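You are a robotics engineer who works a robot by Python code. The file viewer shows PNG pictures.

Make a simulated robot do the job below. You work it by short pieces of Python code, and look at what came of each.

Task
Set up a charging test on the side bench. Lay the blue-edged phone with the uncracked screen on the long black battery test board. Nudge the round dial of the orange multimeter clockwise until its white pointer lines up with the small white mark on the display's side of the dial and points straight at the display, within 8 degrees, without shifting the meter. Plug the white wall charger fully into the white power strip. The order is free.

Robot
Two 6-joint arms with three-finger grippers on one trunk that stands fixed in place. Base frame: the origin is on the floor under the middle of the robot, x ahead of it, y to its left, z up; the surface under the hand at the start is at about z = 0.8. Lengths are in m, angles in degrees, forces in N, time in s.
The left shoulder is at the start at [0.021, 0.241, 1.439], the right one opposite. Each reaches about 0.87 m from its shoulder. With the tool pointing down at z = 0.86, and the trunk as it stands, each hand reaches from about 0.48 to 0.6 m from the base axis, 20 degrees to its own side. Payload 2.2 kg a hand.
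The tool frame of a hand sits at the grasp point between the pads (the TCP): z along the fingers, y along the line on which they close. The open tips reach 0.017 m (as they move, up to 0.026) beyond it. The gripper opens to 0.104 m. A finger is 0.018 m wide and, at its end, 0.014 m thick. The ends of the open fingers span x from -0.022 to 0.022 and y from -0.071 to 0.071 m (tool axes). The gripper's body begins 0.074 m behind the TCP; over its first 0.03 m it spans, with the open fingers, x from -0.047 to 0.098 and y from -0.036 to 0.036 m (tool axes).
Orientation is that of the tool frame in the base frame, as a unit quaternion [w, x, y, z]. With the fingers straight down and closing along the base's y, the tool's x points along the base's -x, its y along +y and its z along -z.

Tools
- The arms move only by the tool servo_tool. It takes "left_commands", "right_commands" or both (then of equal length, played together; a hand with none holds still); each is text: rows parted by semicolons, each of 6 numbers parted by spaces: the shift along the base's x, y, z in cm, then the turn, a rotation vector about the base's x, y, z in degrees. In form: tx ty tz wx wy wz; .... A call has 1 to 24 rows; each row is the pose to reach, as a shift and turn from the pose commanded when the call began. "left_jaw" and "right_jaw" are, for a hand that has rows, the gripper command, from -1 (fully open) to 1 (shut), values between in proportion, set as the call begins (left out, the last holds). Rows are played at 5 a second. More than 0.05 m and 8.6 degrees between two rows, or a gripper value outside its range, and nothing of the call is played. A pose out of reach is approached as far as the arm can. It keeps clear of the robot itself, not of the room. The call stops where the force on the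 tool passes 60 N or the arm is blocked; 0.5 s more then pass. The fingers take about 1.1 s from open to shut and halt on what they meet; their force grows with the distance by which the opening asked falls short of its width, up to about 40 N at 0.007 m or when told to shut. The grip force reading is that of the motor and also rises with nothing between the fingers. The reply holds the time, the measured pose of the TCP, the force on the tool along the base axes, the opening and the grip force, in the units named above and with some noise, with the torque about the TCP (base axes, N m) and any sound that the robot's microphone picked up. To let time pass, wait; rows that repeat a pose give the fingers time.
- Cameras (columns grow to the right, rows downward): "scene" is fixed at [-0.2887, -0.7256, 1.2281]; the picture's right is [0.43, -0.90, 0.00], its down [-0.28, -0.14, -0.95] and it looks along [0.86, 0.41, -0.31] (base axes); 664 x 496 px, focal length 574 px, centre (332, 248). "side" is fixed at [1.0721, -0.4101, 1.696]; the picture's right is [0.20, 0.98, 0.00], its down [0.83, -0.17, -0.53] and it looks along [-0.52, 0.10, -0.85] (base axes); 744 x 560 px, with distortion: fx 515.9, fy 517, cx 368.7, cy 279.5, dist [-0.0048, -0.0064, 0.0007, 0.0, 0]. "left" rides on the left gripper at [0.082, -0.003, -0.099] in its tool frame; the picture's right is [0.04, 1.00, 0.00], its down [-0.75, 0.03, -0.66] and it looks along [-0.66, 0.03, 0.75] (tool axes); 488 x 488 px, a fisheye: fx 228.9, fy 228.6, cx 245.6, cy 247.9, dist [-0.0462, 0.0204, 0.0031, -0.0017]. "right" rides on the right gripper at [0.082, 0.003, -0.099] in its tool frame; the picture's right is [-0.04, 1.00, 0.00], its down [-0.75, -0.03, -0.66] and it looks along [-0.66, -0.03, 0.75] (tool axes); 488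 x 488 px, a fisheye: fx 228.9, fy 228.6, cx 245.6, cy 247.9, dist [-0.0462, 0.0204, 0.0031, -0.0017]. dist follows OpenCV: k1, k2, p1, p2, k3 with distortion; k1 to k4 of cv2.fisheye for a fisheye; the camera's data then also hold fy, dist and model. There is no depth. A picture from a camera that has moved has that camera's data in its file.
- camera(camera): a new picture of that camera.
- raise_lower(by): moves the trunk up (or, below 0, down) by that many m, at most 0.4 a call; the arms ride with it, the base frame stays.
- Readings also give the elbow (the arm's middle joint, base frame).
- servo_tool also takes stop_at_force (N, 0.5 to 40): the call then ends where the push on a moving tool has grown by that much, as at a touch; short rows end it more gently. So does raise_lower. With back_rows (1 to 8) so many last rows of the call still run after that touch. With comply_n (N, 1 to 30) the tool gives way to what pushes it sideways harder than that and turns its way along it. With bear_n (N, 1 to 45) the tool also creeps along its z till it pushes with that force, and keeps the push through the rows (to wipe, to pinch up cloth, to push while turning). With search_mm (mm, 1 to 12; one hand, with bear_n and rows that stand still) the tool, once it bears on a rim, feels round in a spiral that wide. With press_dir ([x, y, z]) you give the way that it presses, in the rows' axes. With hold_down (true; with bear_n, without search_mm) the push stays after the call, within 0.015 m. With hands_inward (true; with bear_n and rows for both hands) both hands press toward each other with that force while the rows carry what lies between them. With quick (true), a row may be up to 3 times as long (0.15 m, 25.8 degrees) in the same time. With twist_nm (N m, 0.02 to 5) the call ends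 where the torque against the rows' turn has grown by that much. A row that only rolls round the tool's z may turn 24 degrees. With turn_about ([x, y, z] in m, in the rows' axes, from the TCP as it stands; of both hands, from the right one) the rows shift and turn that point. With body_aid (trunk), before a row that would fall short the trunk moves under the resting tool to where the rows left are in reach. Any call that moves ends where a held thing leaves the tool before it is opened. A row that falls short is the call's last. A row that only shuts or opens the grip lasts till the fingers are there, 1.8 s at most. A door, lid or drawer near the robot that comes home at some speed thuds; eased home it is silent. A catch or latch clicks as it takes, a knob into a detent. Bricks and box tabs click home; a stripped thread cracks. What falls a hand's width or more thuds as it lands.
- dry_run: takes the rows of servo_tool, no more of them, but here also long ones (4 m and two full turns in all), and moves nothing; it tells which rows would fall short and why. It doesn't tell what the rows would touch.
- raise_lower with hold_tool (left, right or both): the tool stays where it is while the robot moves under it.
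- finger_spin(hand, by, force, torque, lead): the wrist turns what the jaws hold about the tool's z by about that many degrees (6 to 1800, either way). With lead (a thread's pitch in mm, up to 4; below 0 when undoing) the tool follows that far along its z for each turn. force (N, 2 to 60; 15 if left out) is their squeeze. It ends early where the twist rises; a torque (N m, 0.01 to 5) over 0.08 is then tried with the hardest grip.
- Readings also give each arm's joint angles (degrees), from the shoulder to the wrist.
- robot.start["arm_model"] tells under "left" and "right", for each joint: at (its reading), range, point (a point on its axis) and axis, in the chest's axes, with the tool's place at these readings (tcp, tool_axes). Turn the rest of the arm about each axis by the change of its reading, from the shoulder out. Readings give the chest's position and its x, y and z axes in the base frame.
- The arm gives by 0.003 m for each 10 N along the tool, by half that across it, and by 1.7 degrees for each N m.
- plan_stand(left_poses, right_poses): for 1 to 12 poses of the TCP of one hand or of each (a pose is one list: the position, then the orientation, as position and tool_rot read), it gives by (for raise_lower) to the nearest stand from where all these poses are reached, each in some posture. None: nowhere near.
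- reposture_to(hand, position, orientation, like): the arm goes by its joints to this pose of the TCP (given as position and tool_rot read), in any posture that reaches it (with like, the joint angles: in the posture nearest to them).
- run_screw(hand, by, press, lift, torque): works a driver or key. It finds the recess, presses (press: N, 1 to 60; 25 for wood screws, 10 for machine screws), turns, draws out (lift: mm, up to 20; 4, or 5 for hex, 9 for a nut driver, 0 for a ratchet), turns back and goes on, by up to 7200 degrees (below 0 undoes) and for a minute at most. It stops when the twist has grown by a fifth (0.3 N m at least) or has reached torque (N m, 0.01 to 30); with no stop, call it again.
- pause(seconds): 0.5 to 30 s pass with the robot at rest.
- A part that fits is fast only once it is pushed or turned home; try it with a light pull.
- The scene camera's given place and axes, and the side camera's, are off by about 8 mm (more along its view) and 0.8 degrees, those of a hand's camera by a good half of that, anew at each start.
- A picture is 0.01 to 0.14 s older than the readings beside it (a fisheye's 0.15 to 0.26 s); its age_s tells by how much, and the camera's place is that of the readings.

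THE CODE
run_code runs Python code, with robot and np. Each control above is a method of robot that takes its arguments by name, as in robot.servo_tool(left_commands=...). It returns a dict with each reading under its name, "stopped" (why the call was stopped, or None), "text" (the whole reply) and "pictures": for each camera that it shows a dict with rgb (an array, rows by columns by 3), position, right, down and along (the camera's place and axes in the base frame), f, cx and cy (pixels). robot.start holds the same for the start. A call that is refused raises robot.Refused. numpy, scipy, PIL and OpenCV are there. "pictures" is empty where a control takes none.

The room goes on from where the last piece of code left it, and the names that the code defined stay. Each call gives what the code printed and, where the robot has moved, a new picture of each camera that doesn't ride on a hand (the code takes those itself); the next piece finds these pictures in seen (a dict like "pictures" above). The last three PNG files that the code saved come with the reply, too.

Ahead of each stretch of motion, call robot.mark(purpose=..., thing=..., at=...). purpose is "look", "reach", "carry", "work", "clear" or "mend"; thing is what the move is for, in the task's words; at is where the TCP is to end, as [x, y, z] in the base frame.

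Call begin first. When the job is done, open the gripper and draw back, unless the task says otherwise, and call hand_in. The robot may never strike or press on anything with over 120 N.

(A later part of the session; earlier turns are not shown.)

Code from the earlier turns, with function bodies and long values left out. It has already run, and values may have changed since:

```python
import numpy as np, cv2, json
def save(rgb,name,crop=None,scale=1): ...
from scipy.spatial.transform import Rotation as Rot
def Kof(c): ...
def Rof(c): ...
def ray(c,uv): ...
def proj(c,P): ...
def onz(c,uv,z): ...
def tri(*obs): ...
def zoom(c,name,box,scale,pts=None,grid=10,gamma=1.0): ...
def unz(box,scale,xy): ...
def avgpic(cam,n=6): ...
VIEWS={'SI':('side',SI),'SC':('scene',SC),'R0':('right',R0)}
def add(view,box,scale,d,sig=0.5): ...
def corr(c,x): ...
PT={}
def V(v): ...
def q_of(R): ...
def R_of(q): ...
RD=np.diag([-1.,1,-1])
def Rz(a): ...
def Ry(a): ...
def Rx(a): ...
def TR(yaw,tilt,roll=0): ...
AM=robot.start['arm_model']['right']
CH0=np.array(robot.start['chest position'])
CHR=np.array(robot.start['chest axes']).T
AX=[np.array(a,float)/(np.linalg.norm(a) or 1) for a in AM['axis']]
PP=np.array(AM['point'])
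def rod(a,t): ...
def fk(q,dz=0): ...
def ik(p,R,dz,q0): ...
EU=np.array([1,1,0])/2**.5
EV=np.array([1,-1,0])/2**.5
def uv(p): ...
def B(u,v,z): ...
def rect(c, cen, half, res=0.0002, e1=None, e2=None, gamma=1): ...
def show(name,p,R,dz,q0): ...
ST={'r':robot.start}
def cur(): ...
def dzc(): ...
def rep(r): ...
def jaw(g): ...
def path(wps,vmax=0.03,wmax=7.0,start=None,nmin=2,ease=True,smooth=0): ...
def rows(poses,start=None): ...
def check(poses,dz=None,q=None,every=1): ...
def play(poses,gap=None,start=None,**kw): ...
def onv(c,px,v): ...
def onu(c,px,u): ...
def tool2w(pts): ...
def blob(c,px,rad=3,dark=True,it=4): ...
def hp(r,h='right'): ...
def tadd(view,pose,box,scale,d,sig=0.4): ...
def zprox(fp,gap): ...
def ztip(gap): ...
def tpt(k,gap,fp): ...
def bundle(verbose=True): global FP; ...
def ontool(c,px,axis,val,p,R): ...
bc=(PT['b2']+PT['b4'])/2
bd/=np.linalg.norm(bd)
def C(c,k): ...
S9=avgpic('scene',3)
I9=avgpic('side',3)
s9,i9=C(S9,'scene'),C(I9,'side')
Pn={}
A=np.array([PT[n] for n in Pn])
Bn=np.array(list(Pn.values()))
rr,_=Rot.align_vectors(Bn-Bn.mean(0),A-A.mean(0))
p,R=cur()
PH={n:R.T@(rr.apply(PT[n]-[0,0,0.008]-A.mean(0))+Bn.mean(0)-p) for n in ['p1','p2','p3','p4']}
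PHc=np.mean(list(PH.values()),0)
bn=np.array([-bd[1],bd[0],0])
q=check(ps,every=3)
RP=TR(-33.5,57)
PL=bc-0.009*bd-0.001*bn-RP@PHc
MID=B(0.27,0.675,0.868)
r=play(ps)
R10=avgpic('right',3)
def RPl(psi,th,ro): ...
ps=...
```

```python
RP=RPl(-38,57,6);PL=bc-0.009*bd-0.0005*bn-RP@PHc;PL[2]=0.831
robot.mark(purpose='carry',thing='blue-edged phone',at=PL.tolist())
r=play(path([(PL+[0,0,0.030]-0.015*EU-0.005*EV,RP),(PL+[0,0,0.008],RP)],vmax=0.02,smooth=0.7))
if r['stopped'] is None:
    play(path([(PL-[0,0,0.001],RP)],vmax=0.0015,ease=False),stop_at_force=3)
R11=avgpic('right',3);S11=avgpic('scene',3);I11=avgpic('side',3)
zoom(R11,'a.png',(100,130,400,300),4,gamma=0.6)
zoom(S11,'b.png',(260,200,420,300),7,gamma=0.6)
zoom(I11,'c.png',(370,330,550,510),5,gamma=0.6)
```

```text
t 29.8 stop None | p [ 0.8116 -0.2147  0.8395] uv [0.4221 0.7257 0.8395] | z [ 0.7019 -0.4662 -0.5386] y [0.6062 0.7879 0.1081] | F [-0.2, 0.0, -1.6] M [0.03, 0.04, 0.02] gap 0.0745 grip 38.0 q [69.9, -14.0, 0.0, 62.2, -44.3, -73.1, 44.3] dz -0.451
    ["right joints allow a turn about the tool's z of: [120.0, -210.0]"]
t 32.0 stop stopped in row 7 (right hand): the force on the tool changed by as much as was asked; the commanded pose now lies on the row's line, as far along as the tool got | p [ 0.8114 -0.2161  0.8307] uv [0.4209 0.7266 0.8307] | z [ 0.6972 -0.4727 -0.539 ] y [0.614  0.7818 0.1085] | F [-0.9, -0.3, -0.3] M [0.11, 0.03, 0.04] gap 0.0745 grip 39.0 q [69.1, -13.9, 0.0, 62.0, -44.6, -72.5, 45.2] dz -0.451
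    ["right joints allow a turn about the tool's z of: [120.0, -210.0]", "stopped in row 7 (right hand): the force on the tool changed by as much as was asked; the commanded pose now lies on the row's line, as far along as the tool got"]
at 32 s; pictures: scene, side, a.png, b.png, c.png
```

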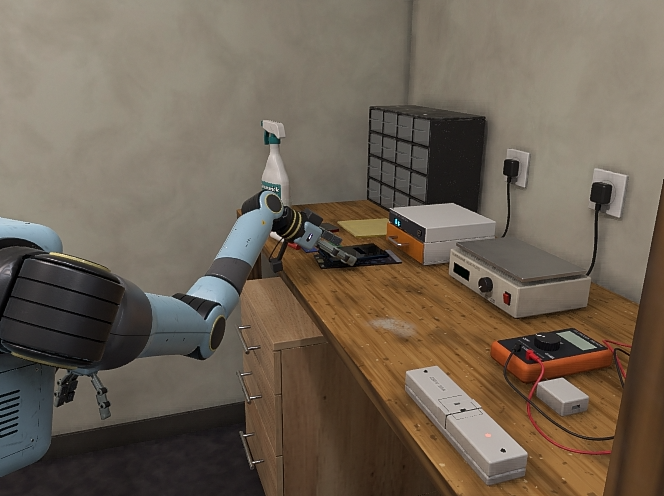

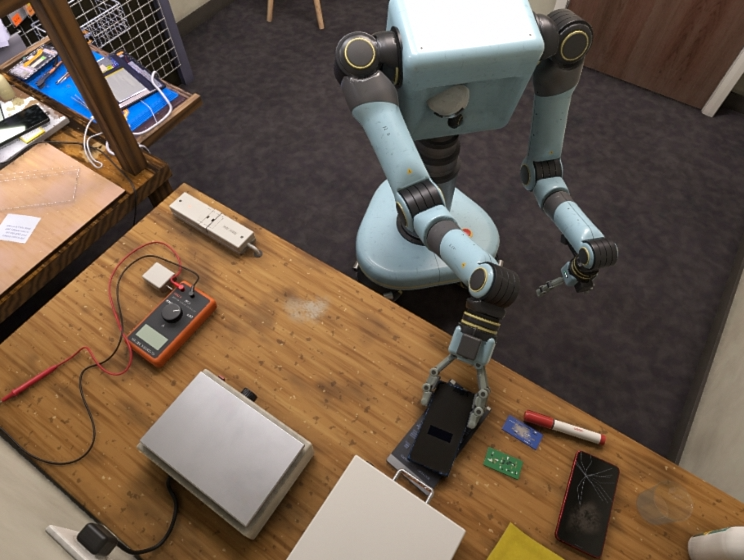

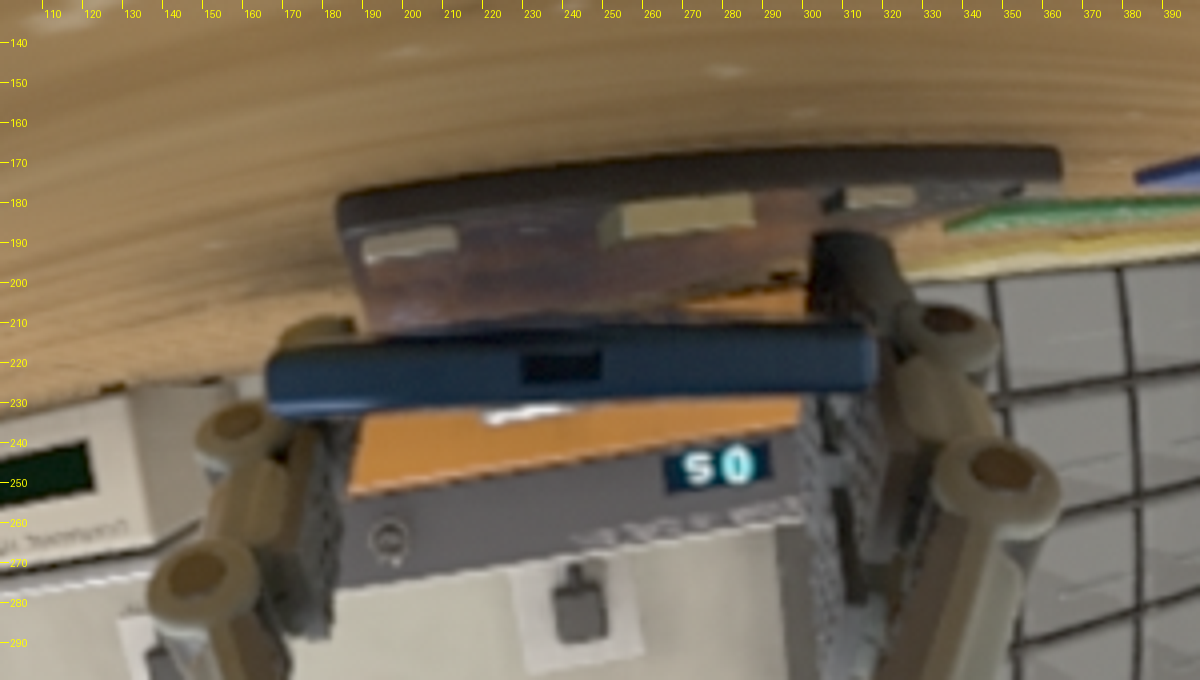

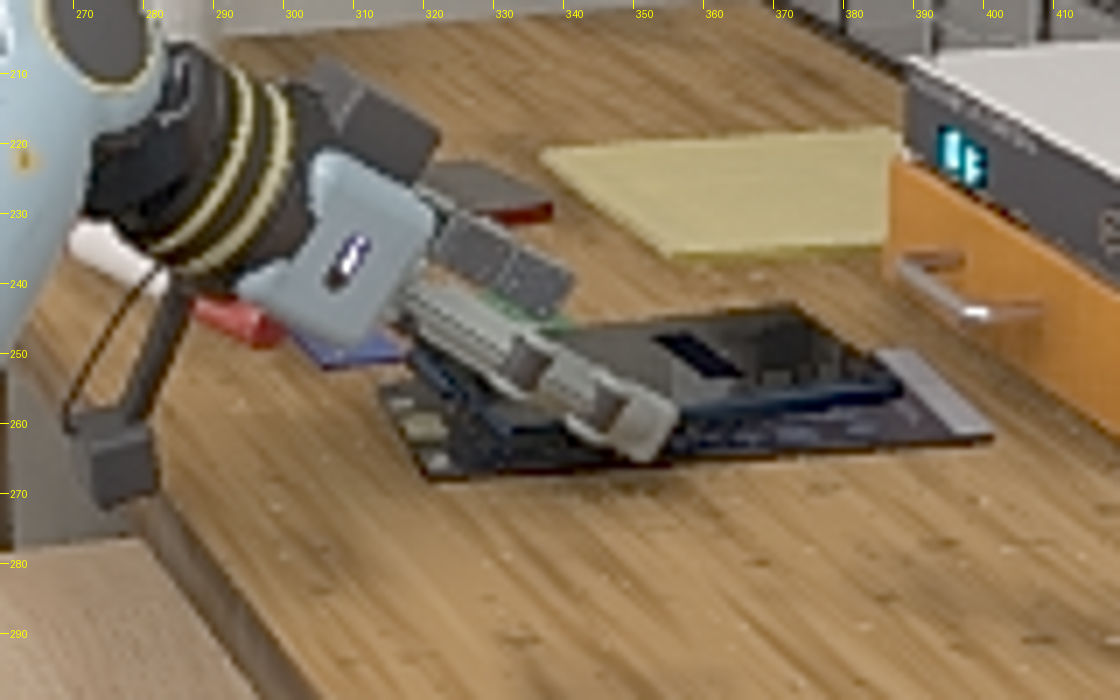

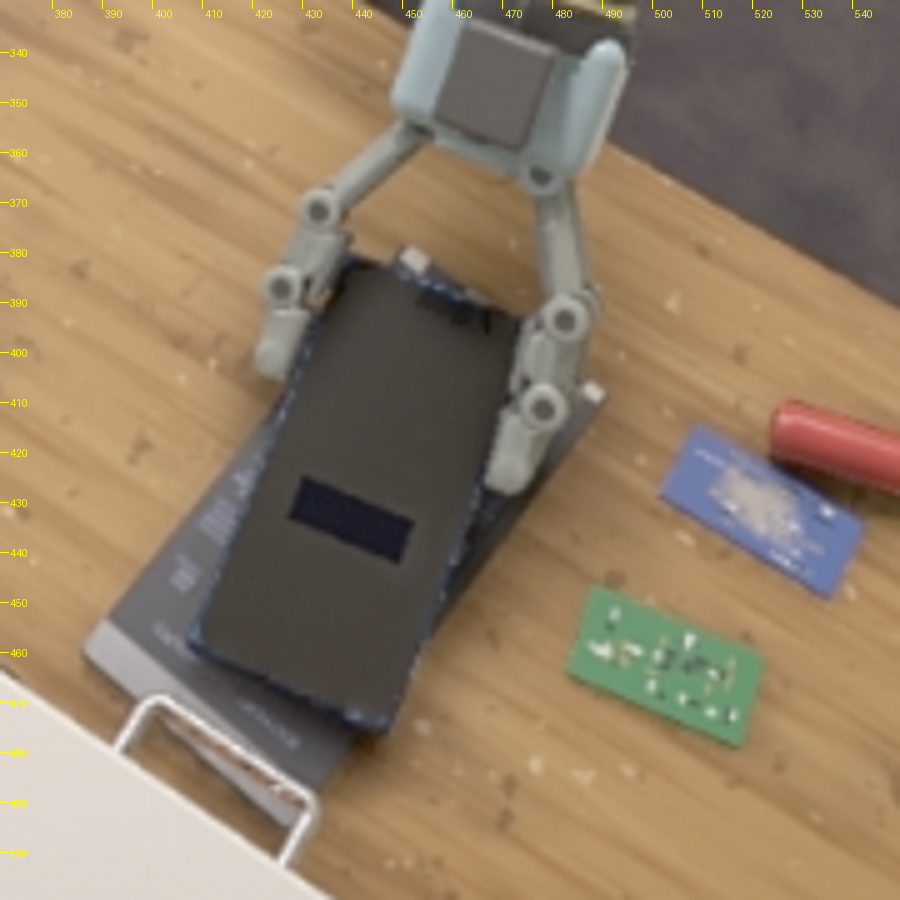

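```python
p,R=cur()
UP=p+[0,0,0.05]-0.02*EV-0.005*EU
robot.mark(purpose='clear',thing='blue-edged phone',at=UP.tolist())
rep(robot.servo_tool(right_commands='0 0 0.05 0 0 0; 0 0 0.08 0 0 0',right_jaw=jaw(0.092)))
play(path([(p+[0,0,0.025]-0.008*EV,R),(UP,TR(-36,52))],vmax=0.016))
S12=avgpic('scene',4);I12=avgpic('side',4)
zoom(S12,'b.png',(260,200,420,300),7,gamma=0.6)
zoom(I12,'c.png',(370,330,550,510),5,gamma=0.6)
si,sc,r0=V('SI'),V('SC'),V('R0')
DC,e=tri((si,unz((120,255),9,(461,513))),(sc,unz((480,315),8,(541,183))),(r0,unz((55,155),8,(437,668))));print(DC,uv(DC),e)
for n in ['d1','d2','d3','d4']: print(n,uv(PT[n]))
print('mark',uv(tri((si,unz((120,255),9,(388,637))),(sc,unz((480,315),8,(652,226))))[0]))
print('red plug',uv(tri((si,unz((120,255),9,(551,289))),(sc,unz((480,315),8,(398,288))))[0]),'black',uv(tri((si,unz((120,255),9,(640,348))),(sc,unz((480,315),8,(305,228))))[0]))
ims=[rect(c,DC,0.04,gamma=0.6).astype(np.uint8).copy() for c in (si,sc,r0)]
for im in ims:
    cv2.circle(im,(200,200),87,(0,255,0),1);cv2.circle(im,(200,200),2,(0,255,0),1)
save(np.hstack(ims),'a.png')
```

```text
t 33.0 stop None | p [ 0.8117 -0.2163  0.8312] uv [0.421  0.7269 0.8312] | z [ 0.6941 -0.4708 -0.5446] y [0.6122 0.7841 0.1023] | F [-0.2, -0.7, 0.2] M [0.02, 0.04, -0.01] gap 0.0921 grip 0.0 q [69.5, -13.9, 0.0, 61.5, -44.6, -72.8, 44.9] dz -0.451
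    ["right joints allow a turn about the tool's z of: [120.0, -210.0]"]
t 34.4 stop None | p [ 0.7925 -0.2041  0.8819] uv [0.4161 0.7047 0.8819] | z [ 0.6377 -0.4664 -0.613 ] y [ 0.5893  0.8079 -0.0016] | F [-0.4, 0.0, 0.3] M [-0.02, 0.03, 0.01] gap 0.0921 grip 0.1 q [74.9, -15.4, 0.0, 63.2, -42.9, -84.0, 35.1] dz -0.451
    ["right joints allow a turn about the tool's z of: [130.0, -200.0]"]
[ 0.5449 -0.6867  0.8426] [-0.1003  0.8708  0.8426] [0.4, 0.1, 0.3]
d1 [-0.1301  0.9127  0.8298]
d2 [-0.0712  0.9128  0.8298]
d3 [-0.0713  0.9385  0.8299]
d4 [-0.1305  0.9383  0.8298]
mark [-0.1006  0.8977  0.8294]
red plug [-0.124   0.8207  0.8413] black [-0.0981  0.8204  0.8405]
at 34 s; pictures: scene, side, b.png, c.png, a.png
```

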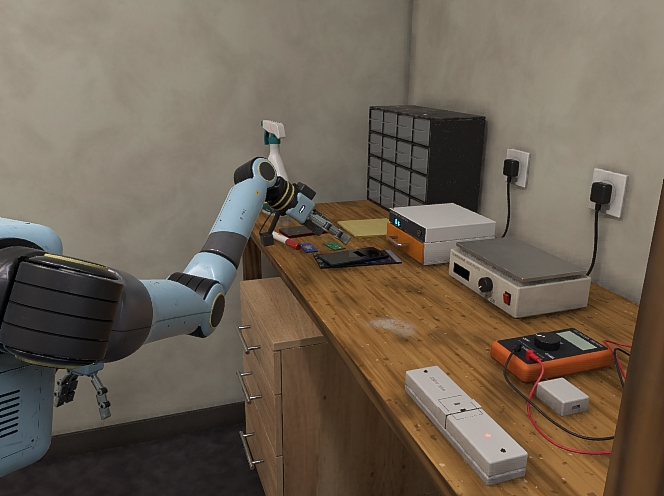

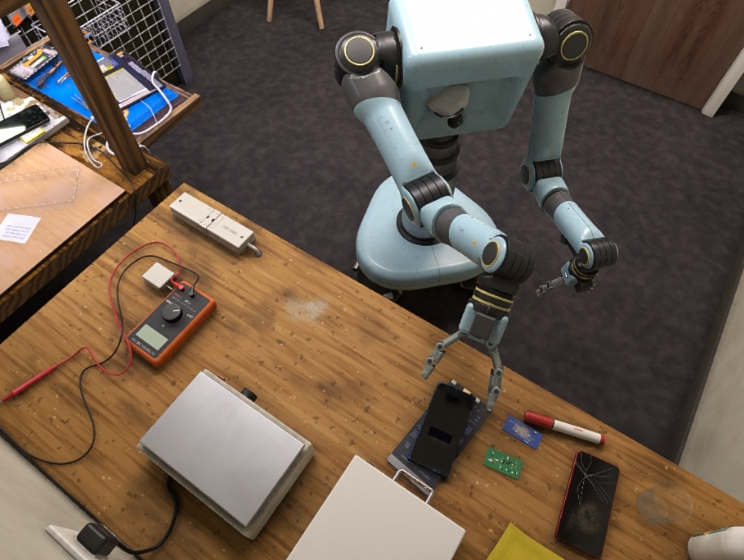

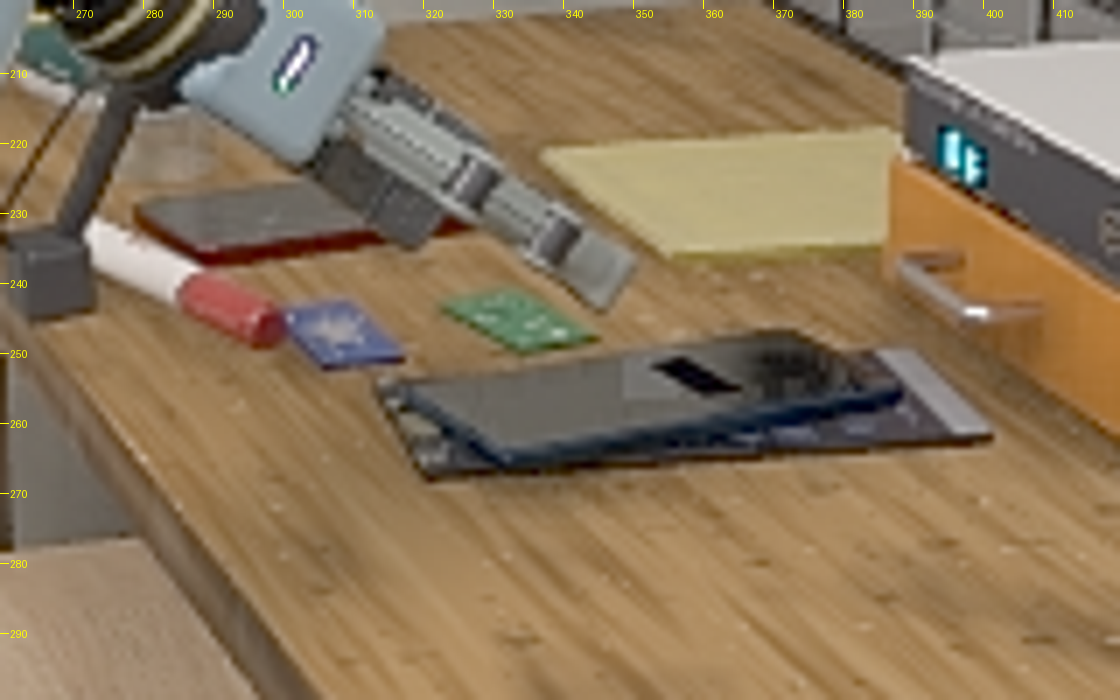

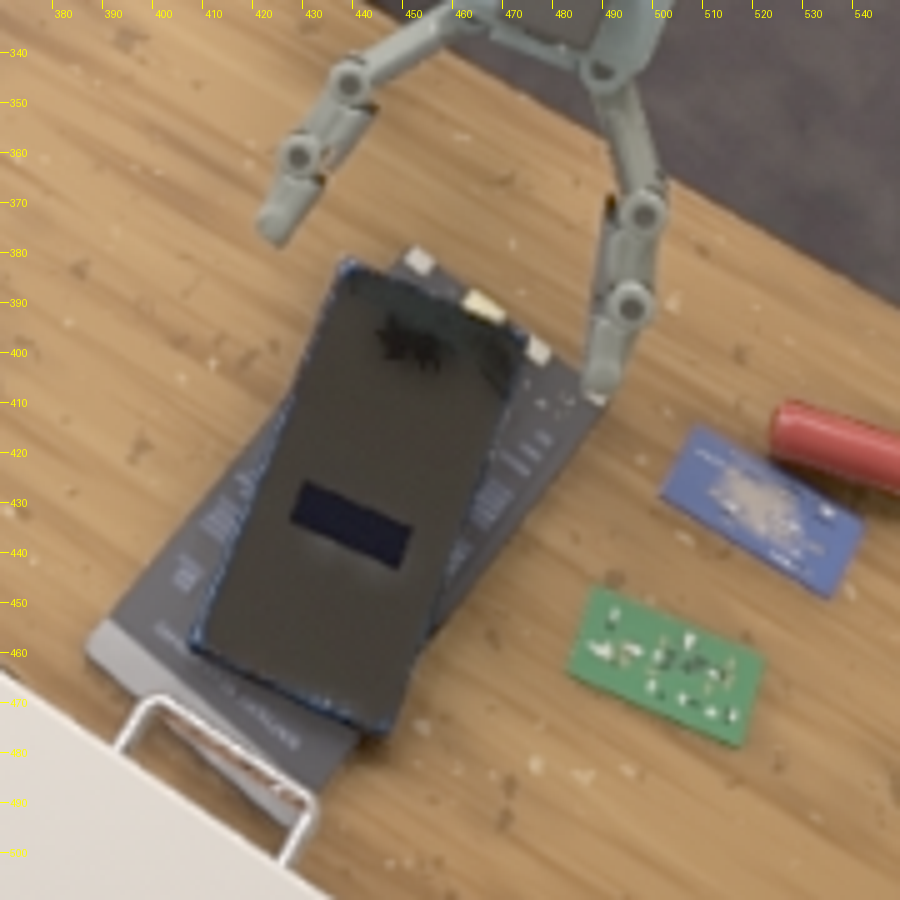

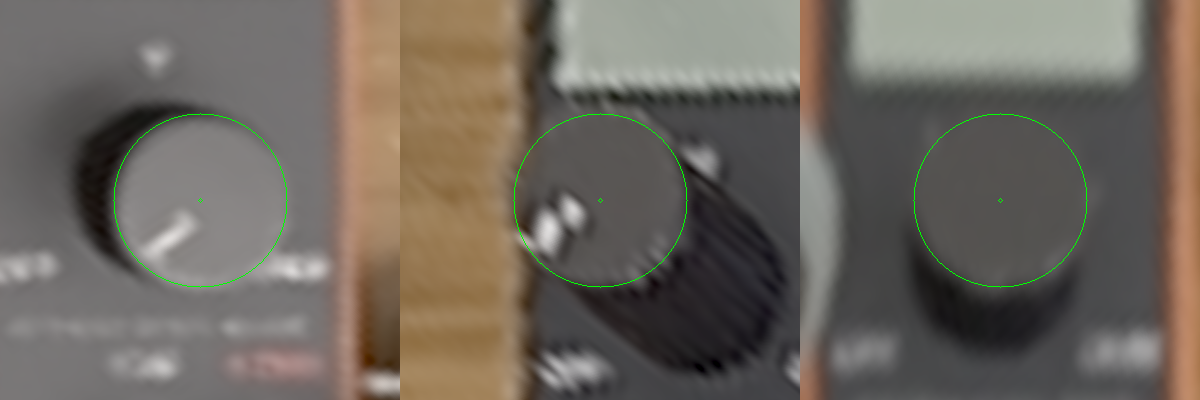

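```python
print(ST['r']['text'])
def fk(q,dz=None):
    R=np.eye(3);t=np.zeros(3);pts=[]
    for i in range(7):
        pts.append(R@PP[i]+t)
        if i==2: continue
        Ri=rod(AX[i],np.radians(q[i]-AM['at'][i]));ti=PP[i]-Ri@PP[i]
        t=R@ti+t;R=R@Ri
    if dz is None or abs(dz-dzc())<1e-6: ch=np.array(ST['r']['chest position']);CR=np.array(ST['r']['chest axes']).T
    else: ch=CH0+[0,0,dz];CR=CHR
    return CR@(R@np.array(AM['tcp'])+t)+ch, CR@R@np.array(AM['tool_axes']).T,[CR@p+ch for p in pts]
print(fk(ST['r']['right_joint angles']))
for t in (0,2,4,6,9,12):
    for a in (67,0,-67):
        R=TR(-43+a,t);show('dial t%d a%d'%(t,a),np.array([DC[0],DC[1],0.838])-0.022*R[:,2],R,dzc(),[80,40,0,50,0,-90,-a])
```

```text
time_s: 34.4
left_position: [0.4673, 0.2408, 0.5036]
left_tool_rot: [-0.082, 0.001, 0.997, -0.001]
left_contact_force: [0.3, 1.4, -0.3]
left_moment: [0.03, 0.01, 0.02]
left_finger_gap: 0.1038
left_grasp_force: 0.0
left_joint angles: [26.9, 0.0, 0.0, 92.0, 0.1, -114.9, 0.0]
left_elbow: [0.1864, 0.2398, 0.657]
right_position: [0.7925, -0.2041, 0.8819]
right_tool_rot: [0.418, 0.278, 0.854, -0.137]
right_contact_force: [-0.4, 0.0, 0.3]
right_moment: [-0.02, 0.03, 0.01]
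right_finger_gap: 0.0921
right_grasp_force: 0.1
right_joint angles: [74.9, -15.4, 0.0, 63.2, -42.9, -84.0, 35.1]
right_elbow: [0.3834, -0.1528, 0.8521]
right joints allow a turn about the tool's z of: [130.0, -200.0]
trunk travel left (down, up): [-0.181, 0.56]
chest position: [0.0598, 0.0012, 0.9892]
chest axes: [[0.9727, 0.0, -0.2319], [0.0, 1.0, 0.0], [0.2319, 0.0, 0.9727]]
(array([ 0.7916, -0.2027,  0.8821]), array([[-0.4963,  0.59  ,  0.6368],
       [ 0.3601,  0.8074, -0.4674],
       [-0.7899, -0.0026, -0.6132]]), [array([ 0.0788, -0.1689,  0.985 ]), array([ 0.0788, -0.2399,  0.985 ]), array([ 0.1661, -0.2125,  0.9376]), array([ 0.3841, -0.1487,  0.8539]), array([ 0.4825, -0.1293,  0.8879]), array([ 0.6565, -0.1036,  1.0122]), array([ 0.6915, -0.1293,  0.9785])])
dial t0 a67 dz -0.4505 [  93.   45.    0.   32.    8. -114.  -65.] err 0.0 elbow [ 0.322 -0.484  0.97 ] wrist [ 0.545 -0.687  1.072] d 0.651
dial t0 a0 dz -0.4505 [  93.   45.    0.   32.    8. -114.    2.] err 0.0 elbow [ 0.322 -0.484  0.97 ] wrist [ 0.545 -0.687  1.072] d 0.651
dial t0 a-67 dz -0.4505 [  93.   45.    0.   32.    8. -114.   69.] err 0.0 elbow [ 0.322 -0.484  0.971] wrist [ 0.545 -0.687  1.072] d 0.652
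dial t2 a67 dz -0.4505 [  91.   46.    0.   34.   12. -115.  -65.] err 0.0 elbow [ 0.316 -0.488  0.963] wrist [ 0.537 -0.69   1.072] d 0.648
dial t2 a0 dz -0.4505 [  89.   46.    0.   38.   12. -115.    3.] err 0.9 elbow [ 0.317 -0.487  0.955] wrist [ 0.54  -0.682  1.072] d 0.645
dial t2 a-67 dz -0.4505 [  91.   45.    0.   35.    8. -115.   69.] err 0.0 elbow [ 0.322 -0.482  0.963] wrist [ 0.548 -0.679  1.072] d 0.648
dial t4 a67 dz -0.4505 [  89.   48.    0.   37.   16. -115.  -64.] err 0.0 elbow [ 0.311 -0.493  0.957] wrist [ 0.53  -0.693  1.072] d 0.645
dial t4 a0 dz -0.4505 [  86.   47.    0.   42.   14. -115.    4.] err 2.9 elbow [ 0.312 -0.491  0.944] wrist [ 0.535 -0.678  1.071] d 0.638
dial t4 a-67 dz -0.4505 [  90.   45.    0.   36.    6. -115.   69.] err 0.9 elbow [ 0.324 -0.48   0.958] wrist [ 0.551 -0.672  1.071] d 0.646
dial t6 a67 dz -0.4505 [  87.   49.    0.   39.   20. -115.  -62.] err 0.0 elbow [ 0.305 -0.497  0.951] wrist [ 0.523 -0.697  1.071] d 0.643
dial t6 a0 dz -0.4505 [  82.   48.    0.   47.   18. -115.    6.] err 3.6 elbow [ 0.304 -0.495  0.931] wrist [ 0.528 -0.673  1.07 ] d 0.630
dial t6 a-67 dz -0.4505 [  89.   44.    0.   37.    5. -115.   69.] err 2.1 elbow [ 0.326 -0.478  0.955] wrist [ 0.555 -0.666  1.071] d 0.645
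dial t9 a67 dz -0.4505 [  85.   50.    0.   42.   25. -114.  -61.] err 0.0 elbow [ 0.296 -0.504  0.943] wrist [ 0.511 -0.702  1.069] d 0.638
dial t9 a0 dz -0.4505 [  77.   50.    0.   54.   23. -115.   10.] err 1.5 elbow [ 0.29  -0.502  0.914] wrist [ 0.518 -0.662  1.069] d 0.615
dial t9 a-67 dz -0.4505 [  88.   43.    0.   39.    2. -115.   69.] err 3.8 elbow [ 0.329 -0.475  0.949] wrist [ 0.561 -0.656  1.069] d 0.642
dial t12 a67 dz -0.4505 [  82.   52.    0.   44.   31. -114.  -59.] err 0.0 elbow [ 0.286 -0.511  0.936] wrist [ 0.5   -0.707  1.067] d 0.634
dial t12 a0 dz -0.4505 [  73.   51.    0.   60.   26. -114.   12.] err 0.0 elbow [ 0.279 -0.508  0.903] wrist [ 0.509 -0.654  1.067] d 0.603
dial t12 a-67 dz -0.4505 [  87.   42.    0.   41.   -0. -115.   69.] err 5.1 elbow [ 0.331 -0.471  0.943] wrist [ 0.566 -0.645  1.066] d 0.639
at 34 s; pictures: none, as the robot has not moved
```

```python
DG=np.array([DC[0],DC[1],0.8585])
for h in (0,0.015,0.03,0.045):
    show('h %.3f'%h,DG+[0,0,h],TR(10,0),dzc(),[90,45,0,32,8,-114,-50])
PRE=DG+[0,0,0.022];RD0=TR(5,0)
wps=[(B(0.25,0.73,0.915),TR(-28,42)),(B(0.06,0.80,0.915),TR(-15,28)),(PRE+[0,0,0.018]+0.04*EU-0.008*EV,TR(5,10)),(PRE,RD0)]
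ps=path(wps,vmax=0.04,wmax=6,smooth=1.0)
q=check(ps)
print(robot.dry_run(right_commands=rows(ps))['text'])
ps2=wps+[(DG,RD0)]+[(DG,TR(5-a,0)) for a in (30,60,90,120,140)]
print(robot.dry_run(right_commands=rows(ps2))['text'])
```

```text
h 0.000 dz -0.4505 [  92.   45.    0.   32.    8. -114.  -51.] err 0.0 elbow [ 0.321 -0.484  0.969] wrist [ 0.545 -0.687  1.071] d 0.651
h 0.015 dz -0.4505 [  96.   45.    0.   30.    6. -114.  -52.] err 0.0 elbow [ 0.324 -0.482  0.983] wrist [ 0.545 -0.687  1.086] d 0.653
h 0.030 dz -0.4505 [  99.   44.    0.   27.    3. -114.  -53.] err 0.0 elbow [ 0.326 -0.48   0.998] wrist [ 0.545 -0.687  1.101] d 0.656
h 0.045 dz -0.4505 [ 104.   44.    0.   23.   -0. -114.  -54.] err 0.0 elbow [ 0.327 -0.477  1.017] wrist [ 0.545 -0.687  1.116] d 0.659
0 [0.4014 0.7069 0.8848] [ 74. -14.   0.  67. -41. -86.  32.] e 0.0 elb [ 0.38 -0.16  0.85] wr [ 0.65 -0.12  1.02] d 0.584
1 [0.3721 0.7114 0.8907] [ 72. -11.   0.  74. -36. -90.  27.] e 0.0 elb [ 0.38 -0.17  0.83] wr [ 0.63 -0.15  1.03] d 0.563
2 [0.3355 0.717  0.898 ] [ 70.  -7.   0.  82. -30. -96.  22.] e 0.0 elb [ 0.38 -0.2   0.82] wr [ 0.61 -0.19  1.04] d 0.540
3 [0.2988 0.7226 0.9053] [  69.   -2.    0.   87.  -24. -102.   18.] e 0.0 elb [ 0.38 -0.23  0.82] wr [ 0.59 -0.22  1.06] d 0.519
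4 [0.2624 0.7293 0.9114] [  69.    3.    0.   92.  -17. -107.   16.] e 0.0 elb [ 0.38 -0.26  0.82] wr [ 0.57 -0.26  1.07] d 0.503
5 [0.2265 0.7391 0.9146] [  69.   10.    0.   94.   -8. -112.   15.] e 0.0 elb [ 0.37 -0.3   0.82] wr [ 0.56 -0.3   1.08] d 0.494
6 [0.191  0.7518 0.915 ] [  69.   17.    0.   95.    2. -114.   14.] e 0.0 elb [ 0.37 -0.34  0.82] wr [ 0.55 -0.34  1.08] d 0.491
7 [0.1555 0.7648 0.915 ] [  68.   25.    0.   95.   12. -115.   14.] e 2.9 elb [ 0.35 -0.38  0.83] wr [ 0.54 -0.39  1.09] d 0.491
8 [0.1201 0.7779 0.915 ] [  67.   32.    0.   94.   22. -115.   13.] e 3.8 elb [ 0.33 -0.42  0.84] wr [ 0.53 -0.43  1.09] d 0.496
9 [0.0852 0.7909 0.9148] [  67.   39.    0.   91.   30. -115.   11.] e 2.7 elb [ 0.31 -0.45  0.85] wr [ 0.52 -0.47  1.1 ] d 0.507
10 [0.0539 0.8041 0.9134] [  68.   43.    0.   87.   35. -115.    7.] e 2.0 elb [ 0.3  -0.47  0.87] wr [ 0.51 -0.51  1.1 ] d 0.522
11 [0.0269 0.8173 0.9105] [  69.   46.    0.   81.   38. -115.   -1.] e 4.4 elb [ 0.29 -0.49  0.88] wr [ 0.51 -0.54  1.1 ] d 0.542
12 [0.0015 0.8306 0.907 ] [  71.   48.    0.   75.   39. -115.   -9.] e 8.0 elb [ 0.29 -0.49  0.89] wr [ 0.51 -0.58  1.1 ] d 0.562
13 [-0.0239  0.8438  0.9035] [  74.   49.    0.   67.   37. -115.  -19.] e 12.2 elb [ 0.29 -0.5   0.9 ] wr [ 0.51 -0.61  1.1 ] d 0.583
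14 [-0.0489  0.856   0.8992] [  80.   48.    0.   56.   31. -115.  -30.] e 15.2 elb [ 0.3  -0.5   0.92] wr [ 0.52 -0.65  1.1 ] d 0.611
15 [-0.0729  0.8647  0.8922] [  94.   45.    0.   35.   13. -115.  -43.] e 9.5 elb [ 0.33 -0.48  0.98] wr [ 0.54 -0.67  1.1 ] d 0.647
16 [-0.0912  0.869   0.8846] [  96.   45.    0.   32.    8. -115.  -46.] e 2.5 elb [ 0.32 -0.48  0.98] wr [ 0.54 -0.68  1.1 ] d 0.652
17 [-0.1003  0.8708  0.8805] [  97.   45.    0.   29.    5. -114.  -48.] e 0.0 elb [ 0.32 -0.48  0.99] wr [ 0.54 -0.69  1.09] d 0.655
right hand would fall short: row 8, 9, 10, 12, 13, 14, 15, 16, 17, 18 (row 8: joint 5 at its end (1 is at the shoulder); short by 0.01 m and 1.0 degrees; another posture of the arm reaches the last pose; with body_aid the robot looks for a place from which the rows are in reach)
right hand would fall short: row 2, 3, 4, 5, 6, 7, 8 (row 2: joint 5 at its end (1 is at the shoulder); short by 0.112 m and 11.0 degrees; another posture of the arm reaches the last pose; with body_aid the robot looks for a place from which the rows are in reach)
at 34 s; pictures: scene, side
```

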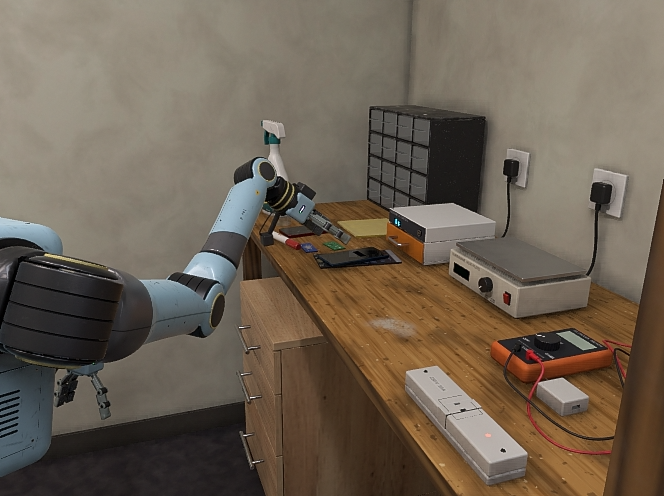

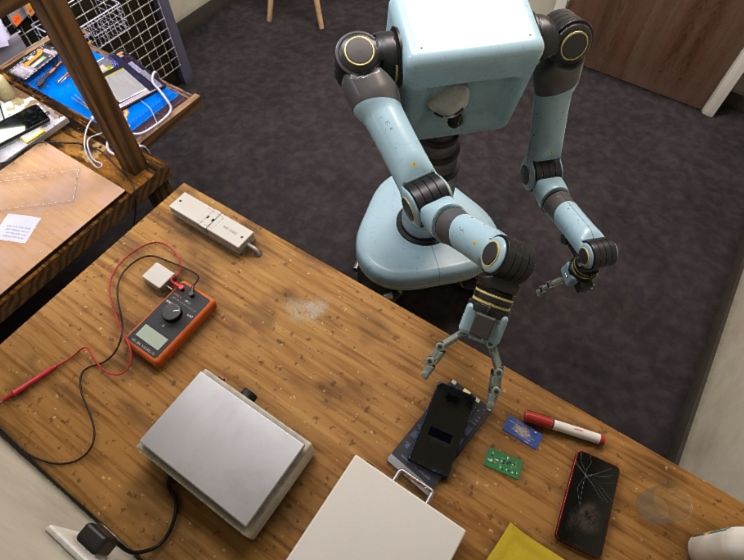

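```python
def jpath(qs,n,end=None):
    # poses along a smooth joint path, shifted so that it starts at the measured pose
    from scipy.interpolate import PchipInterpolator
    qs=np.array([ST['r']['right_joint angles']]+[list(q) for q in qs],float)
    c=np.r_[0,np.cumsum(np.abs(np.diff(qs,axis=0)).max(1))];c/=c[-1]
    f=PchipInterpolator(c,qs)
    w=np.ones(n);w[0]=w[-1]=.35;w[1]=w[-2]=.75;s=np.cumsum(w)/w.sum()
    p0,R0_=cur();P0,Q0_,_=fk(qs[0]);dp=p0-P0;dr=Rot.from_matrix(R0_@Q0_.T).as_rotvec()
    out=[]
    for t in s:
        P,Q,_=fk(f(min(t,1)));out.append((P+dp*(1-t),(Rot.from_rotvec(dr*(1-t))*Rot.from_matrix(Q)).as_matrix()))
    return out
qe=show('pre',PRE,RD0,dzc(),[90,45,0,32,8,-114,-50])
ps=jpath([qe],16)
check(ps)
print(robot.dry_run(right_commands=rows(ps))['text'])
print(robot.dry_run(right_commands=rows(ps+[(DG,RD0)]+[(DG,TR(5-a,0)) for a in (30,60,90,120,140)]))['text'])
```

```text
pre dz -0.4505 [  97.   45.    0.   29.    5. -114.  -48.] err 0.0 elbow [ 0.325 -0.481  0.99 ] wrist [ 0.545 -0.687  1.093] d 0.655
0 [0.4073 0.7148 0.879 ] [ 76. -14.   0.  62. -41. -85.  33.] e 0.0 elb [ 0.39 -0.16  0.86] wr [ 0.66 -0.12  1.01] d 0.597
1 [0.3871 0.736  0.8736] [ 77. -11.   0.  60. -39. -86.  29.] e 0.0 elb [ 0.39 -0.18  0.86] wr [ 0.67 -0.14  1.01] d 0.601
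2 [0.3576 0.7631 0.8678] [ 78.  -6.   0.  58. -36. -88.  23.] e 0.0 elb [ 0.4  -0.2   0.87] wr [ 0.68 -0.18  1.01] d 0.607
3 [0.3255 0.7882 0.8635] [ 80.  -2.   0.  55. -32. -90.  17.] e 0.0 elb [ 0.41 -0.23  0.88] wr [ 0.69 -0.22  1.02] d 0.613
4 [0.291  0.8111 0.8607] [ 81.   2.   0.  53. -29. -93.  11.] e 0.0 elb [ 0.41 -0.25  0.89] wr [ 0.7  -0.26  1.02] d 0.618
5 [0.2546 0.8313 0.8593] [ 83.   6.   0.  51. -26. -95.   5.] e 0.0 elb [ 0.41 -0.28  0.9 ] wr [ 0.7  -0.3   1.03] d 0.623
6 [0.2165 0.8487 0.859 ] [ 85.  10.   0.  48. -22. -97.  -0.] e 0.0 elb [ 0.41 -0.3   0.91] wr [ 0.7  -0.34  1.04] d 0.628
7 [0.1773 0.8629 0.8597] [ 86.  15.   0.  46. -19. -99.  -6.] e 0.0 elb [ 0.41 -0.33  0.92] wr [ 0.69 -0.39  1.04] d 0.632
8 [0.1374 0.8739 0.8613] [  88.   19.    0.   43.  -16. -101.  -12.] e 0.0 elb [ 0.4  -0.35  0.93] wr [ 0.68 -0.43  1.05] d 0.636
9 [0.0971 0.8815 0.8635] [  89.   23.    0.   41.  -12. -103.  -18.] e 0.0 elb [ 0.39 -0.37  0.94] wr [ 0.67 -0.48  1.06] d 0.640
10 [0.0569 0.8858 0.8663] [  91.   27.    0.   38.   -9. -105.  -24.] e 0.0 elb [ 0.38 -0.4   0.95] wr [ 0.65 -0.52  1.07] d 0.643
11 [0.0171 0.8869 0.8695] [  93.   32.    0.   36.   -6. -108.  -30.] e 0.0 elb [ 0.37 -0.42  0.96] wr [ 0.63 -0.56  1.07] d 0.647
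12 [-0.0219  0.8847  0.8729] [  94.   36.    0.   34.   -2. -110.  -35.] e 0.0 elb [ 0.36 -0.44  0.97] wr [ 0.61 -0.6   1.08] d 0.649
13 [-0.0599  0.8797  0.8765] [  96.   40.    0.   31.    1. -112.  -41.] e 0.0 elb [ 0.34 -0.46  0.98] wr [ 0.58 -0.64  1.09] d 0.652
14 [-0.0876  0.874   0.8792] [  97.   43.    0.   30.    3. -114.  -46.] e 0.0 elb [ 0.33 -0.47  0.99] wr [ 0.56 -0.67  1.09] d 0.654
15 [-0.1003  0.8708  0.8805] [  97.   45.    0.   29.    5. -114.  -48.] e 0.0 elb [ 0.32 -0.48  0.99] wr [ 0.54 -0.69  1.09] d 0.655
every row is in reach
every row is in reach
at 34 s; pictures: scene, side
```

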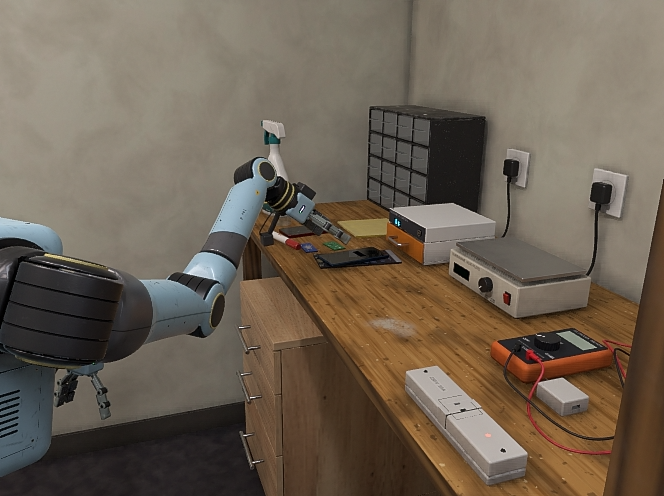

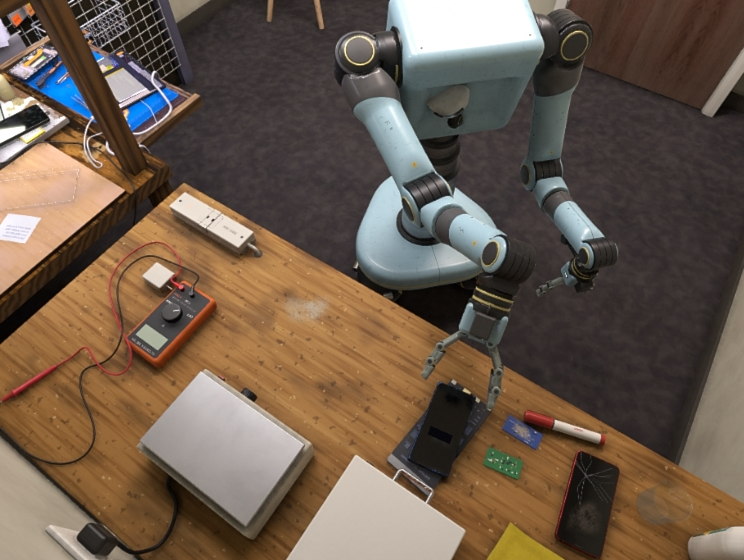

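```python
print('switch',uv(PT['sw']),'uv',uv(PT['uv1']))
print('hot plate',[uv(tri((V('SI'),a),(V('SC'),unz((360,95),4.5,b)))[0]) for a,b in [((201,371),(732,828)),((307,446),(433,666))]])
ps=jpath([[74,14,0,76,-12,-106,5],[90,37,0,47,8,-112.5,-33],qe],17)
check(ps)
print(robot.dry_run(right_commands=rows(ps))['text'])
def steps(ps):
    a=[cur()]+list(ps)
    return max(np.linalg.norm(a[i+1][0]-a[i][0]) for i in range(len(ps))),max(np.degrees(Rot.from_matrix(a[i+1][1]@a[i][1].T).magnitude()) for i in range(len(ps)))
print(steps(ps))
```

```text
switch [0.0623 0.9131 0.8346] uv [0.3423 0.9016 0.8899]
hot plate [array([0.0461, 0.9313, 0.8759]), array([0.2683, 0.9316, 0.8748])]
0 [0.3985 0.7167 0.8828] [ 75. -13.   0.  65. -40. -86.  33.] e 0.0 elb [ 0.39 -0.16  0.85] wr [ 0.66 -0.13  1.02] d 0.590
1 [0.3624 0.7386 0.8843] [ 75.  -8.   0.  68. -35. -90.  29.] e 0.0 elb [ 0.39 -0.19  0.85] wr [ 0.65 -0.17  1.03] d 0.581
2 [0.3178 0.7616 0.8855] [ 74.  -2.   0.  72. -29. -95.  23.] e 0.0 elb [ 0.39 -0.22  0.84] wr [ 0.65 -0.22  1.04] d 0.571
3 [0.2769 0.7794 0.8862] [ 74.   3.   0.  74. -23. -99.  18.] e 0.0 elb [ 0.39 -0.26  0.84] wr [ 0.64 -0.26  1.04] d 0.564
4 [0.2397 0.794  0.8866] [  74.    8.    0.   75.  -18. -103.   12.] e 0.0 elb [ 0.39 -0.29  0.85] wr [ 0.63 -0.3   1.05] d 0.560
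5 [0.2061 0.8071 0.8869] [  74.   13.    0.   76.  -13. -105.    7.] e 0.0 elb [ 0.39 -0.32  0.85] wr [ 0.62 -0.34  1.06] d 0.559
6 [0.1762 0.8202 0.8879] [  74.   17.    0.   75.   -9. -107.    1.] e 0.0 elb [ 0.38 -0.34  0.85] wr [ 0.62 -0.37  1.06] d 0.560
7 [0.1489 0.834  0.891 ] [  76.   21.    0.   73.   -5. -108.   -5.] e 0.0 elb [ 0.38 -0.36  0.86] wr [ 0.61 -0.41  1.07] d 0.568
8 [0.122  0.8477 0.8955] [  78.   25.    0.   69.   -1. -109.  -11.] e 0.0 elb [ 0.37 -0.38  0.88] wr [ 0.61 -0.44  1.08] d 0.580
9 [0.0943 0.8601 0.9003] [  81.   28.    0.   63.    3. -110.  -17.] e 0.0 elb [ 0.37 -0.4   0.9 ] wr [ 0.61 -0.48  1.09] d 0.594
10 [0.065  0.8701 0.9043] [  85.   31.    0.   58.    6. -111.  -23.] e 0.0 elb [ 0.37 -0.42  0.92] wr [ 0.61 -0.52  1.1 ] d 0.608
11 [0.0339 0.8772 0.9064] [  88.   34.    0.   52.    7. -112.  -28.] e 0.0 elb [ 0.36 -0.43  0.94] wr [ 0.6  -0.56  1.11] d 0.621
12 [0.0006 0.8813 0.9057] [  90.   37.    0.   46.    8. -112.  -33.] e 0.0 elb [ 0.35 -0.45  0.95] wr [ 0.59 -0.59  1.11] d 0.631
13 [-0.0331  0.882   0.9011] [  93.   40.    0.   41.    8. -113.  -38.] e 0.0 elb [ 0.34 -0.46  0.97] wr [ 0.57 -0.63  1.11] d 0.640
14 [-0.0657  0.8788  0.8928] [  95.   42.    0.   35.    7. -114.  -43.] e 0.0 elb [ 0.33 -0.47  0.98] wr [ 0.56 -0.66  1.1 ] d 0.647
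15 [-0.0894  0.8739  0.8847] [  97.   44.    0.   31.    5. -114.  -46.] e 0.0 elb [ 0.33 -0.48  0.99] wr [ 0.55 -0.68  1.1 ] d 0.652
16 [-0.1003  0.8708  0.8805] [  97.   45.    0.   29.    5. -114.  -48.] e 0.0 elb [ 0.32 -0.48  0.99] wr [ 0.54 -0.69  1.09] d 0.655
every row is in reach
(np.float64(0.05018747140437604), np.float64(5.509860229916547))
at 34 s; pictures: scene, side
```

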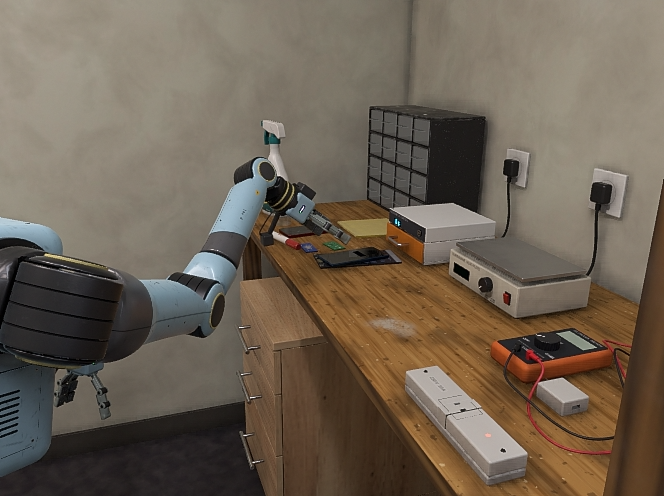

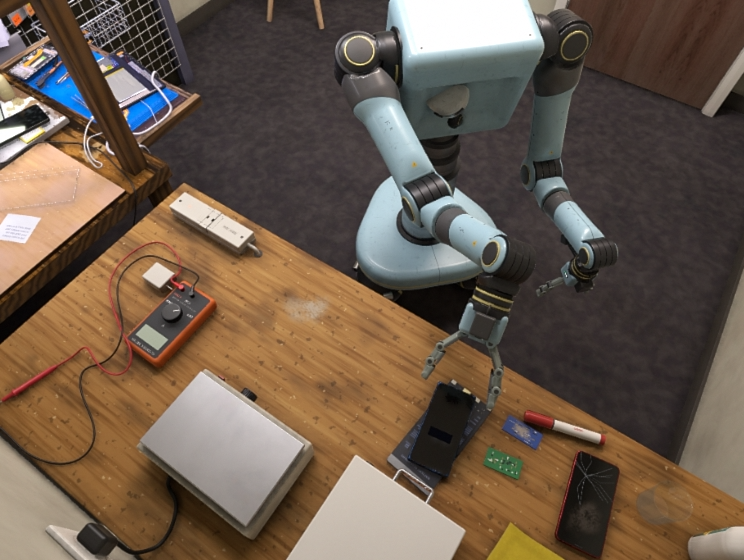

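```python
ps=jpath([[72,15,0,82,-8,-108,5],[85,39,0,58,17,-112.5,-28],qe],19)
tips=np.array([[uv(p+R@np.array([x,y,0.026])) for x in(-.022,.022) for y in(-.045,.045)] for p,R in ps])
print(np.c_[tips[:,:,0].mean(1),tips[:,:,1].max(1),tips[:,:,2].min(1)])
t=robot.dry_run(right_commands=rows(ps))['text'];print(t,steps(ps))
danger=((tips[:,:,0]>0.02)&(tips[:,:,1]>0.895)&(tips[:,:,2]<0.885)).any()
if t.startswith('every') and not danger and steps(ps)[0]<0.049:
    robot.mark(purpose='reach',thing='round dial of the orange multimeter',at=DG.tolist())
    play(ps,gap=0.05)
    R13=avgpic('right');VIEWS['R13']=('right',R13);S13=avgpic('scene',4);I13=avgpic('side',4);ST13=ST['r']
    zoom(R13,'a.png',(0,0,488,488),2,pts=proj(V('R13'),list(PT.values())+[DC]),grid=50,gamma=0.7)
    zoom(R13,'b.png',(150,110,340,300),6,pts=proj(V('R13'),list(PT.values())+[DC]),gamma=0.6)
    zoom(S13,'c.png',(480,260,630,400),7,gamma=0.6)
```

```text
[[ 0.4027  0.7541  0.849 ]
 [ 0.3695  0.7703  0.8501]
 [ 0.3292  0.7878  0.8515]
 [ 0.2929  0.8025  0.8526]
 [ 0.2597  0.8158  0.8534]
 [ 0.229   0.829   0.8537]
 [ 0.2002  0.8429  0.8537]
 [ 0.1718  0.8594  0.8549]
 [ 0.1413  0.8783  0.8597]
 [ 0.1086  0.8965  0.8672]
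 [ 0.0755  0.9117  0.8756]
 [ 0.0445  0.9227  0.8823]
 [ 0.0187  0.9295  0.8848]
 [-0.0051  0.9335  0.8836]
 [-0.0297  0.9351  0.8799]
 [-0.0541  0.9338  0.8738]
 [-0.0773  0.929   0.8654]
 [-0.0933  0.923   0.8581]
 [-0.1003  0.9195  0.8545]]
every row is in reach (np.float64(0.04363539907026837), np.float64(5.557431312724312))
t 38.6 stop None | p [ 0.5447 -0.6905  0.8784] uv [-0.1031  0.8734  0.8784] | z [-0.0001  0.002  -1.    ] y [-0.0879  0.9961  0.002 ] | F [0.1, -0.3, -0.2] M [-0.01, 0.01, 0.0] gap 0.0501 grip 0.0 q [97.5, 44.9, 0.0, 28.3, 4.7, -114.1, -47.8] dz -0.451
    ["right joints allow a turn about the tool's z of: [220.0, -120.0]"]
at 39 s; pictures: scene, side, a.png, b.png, c.png
```

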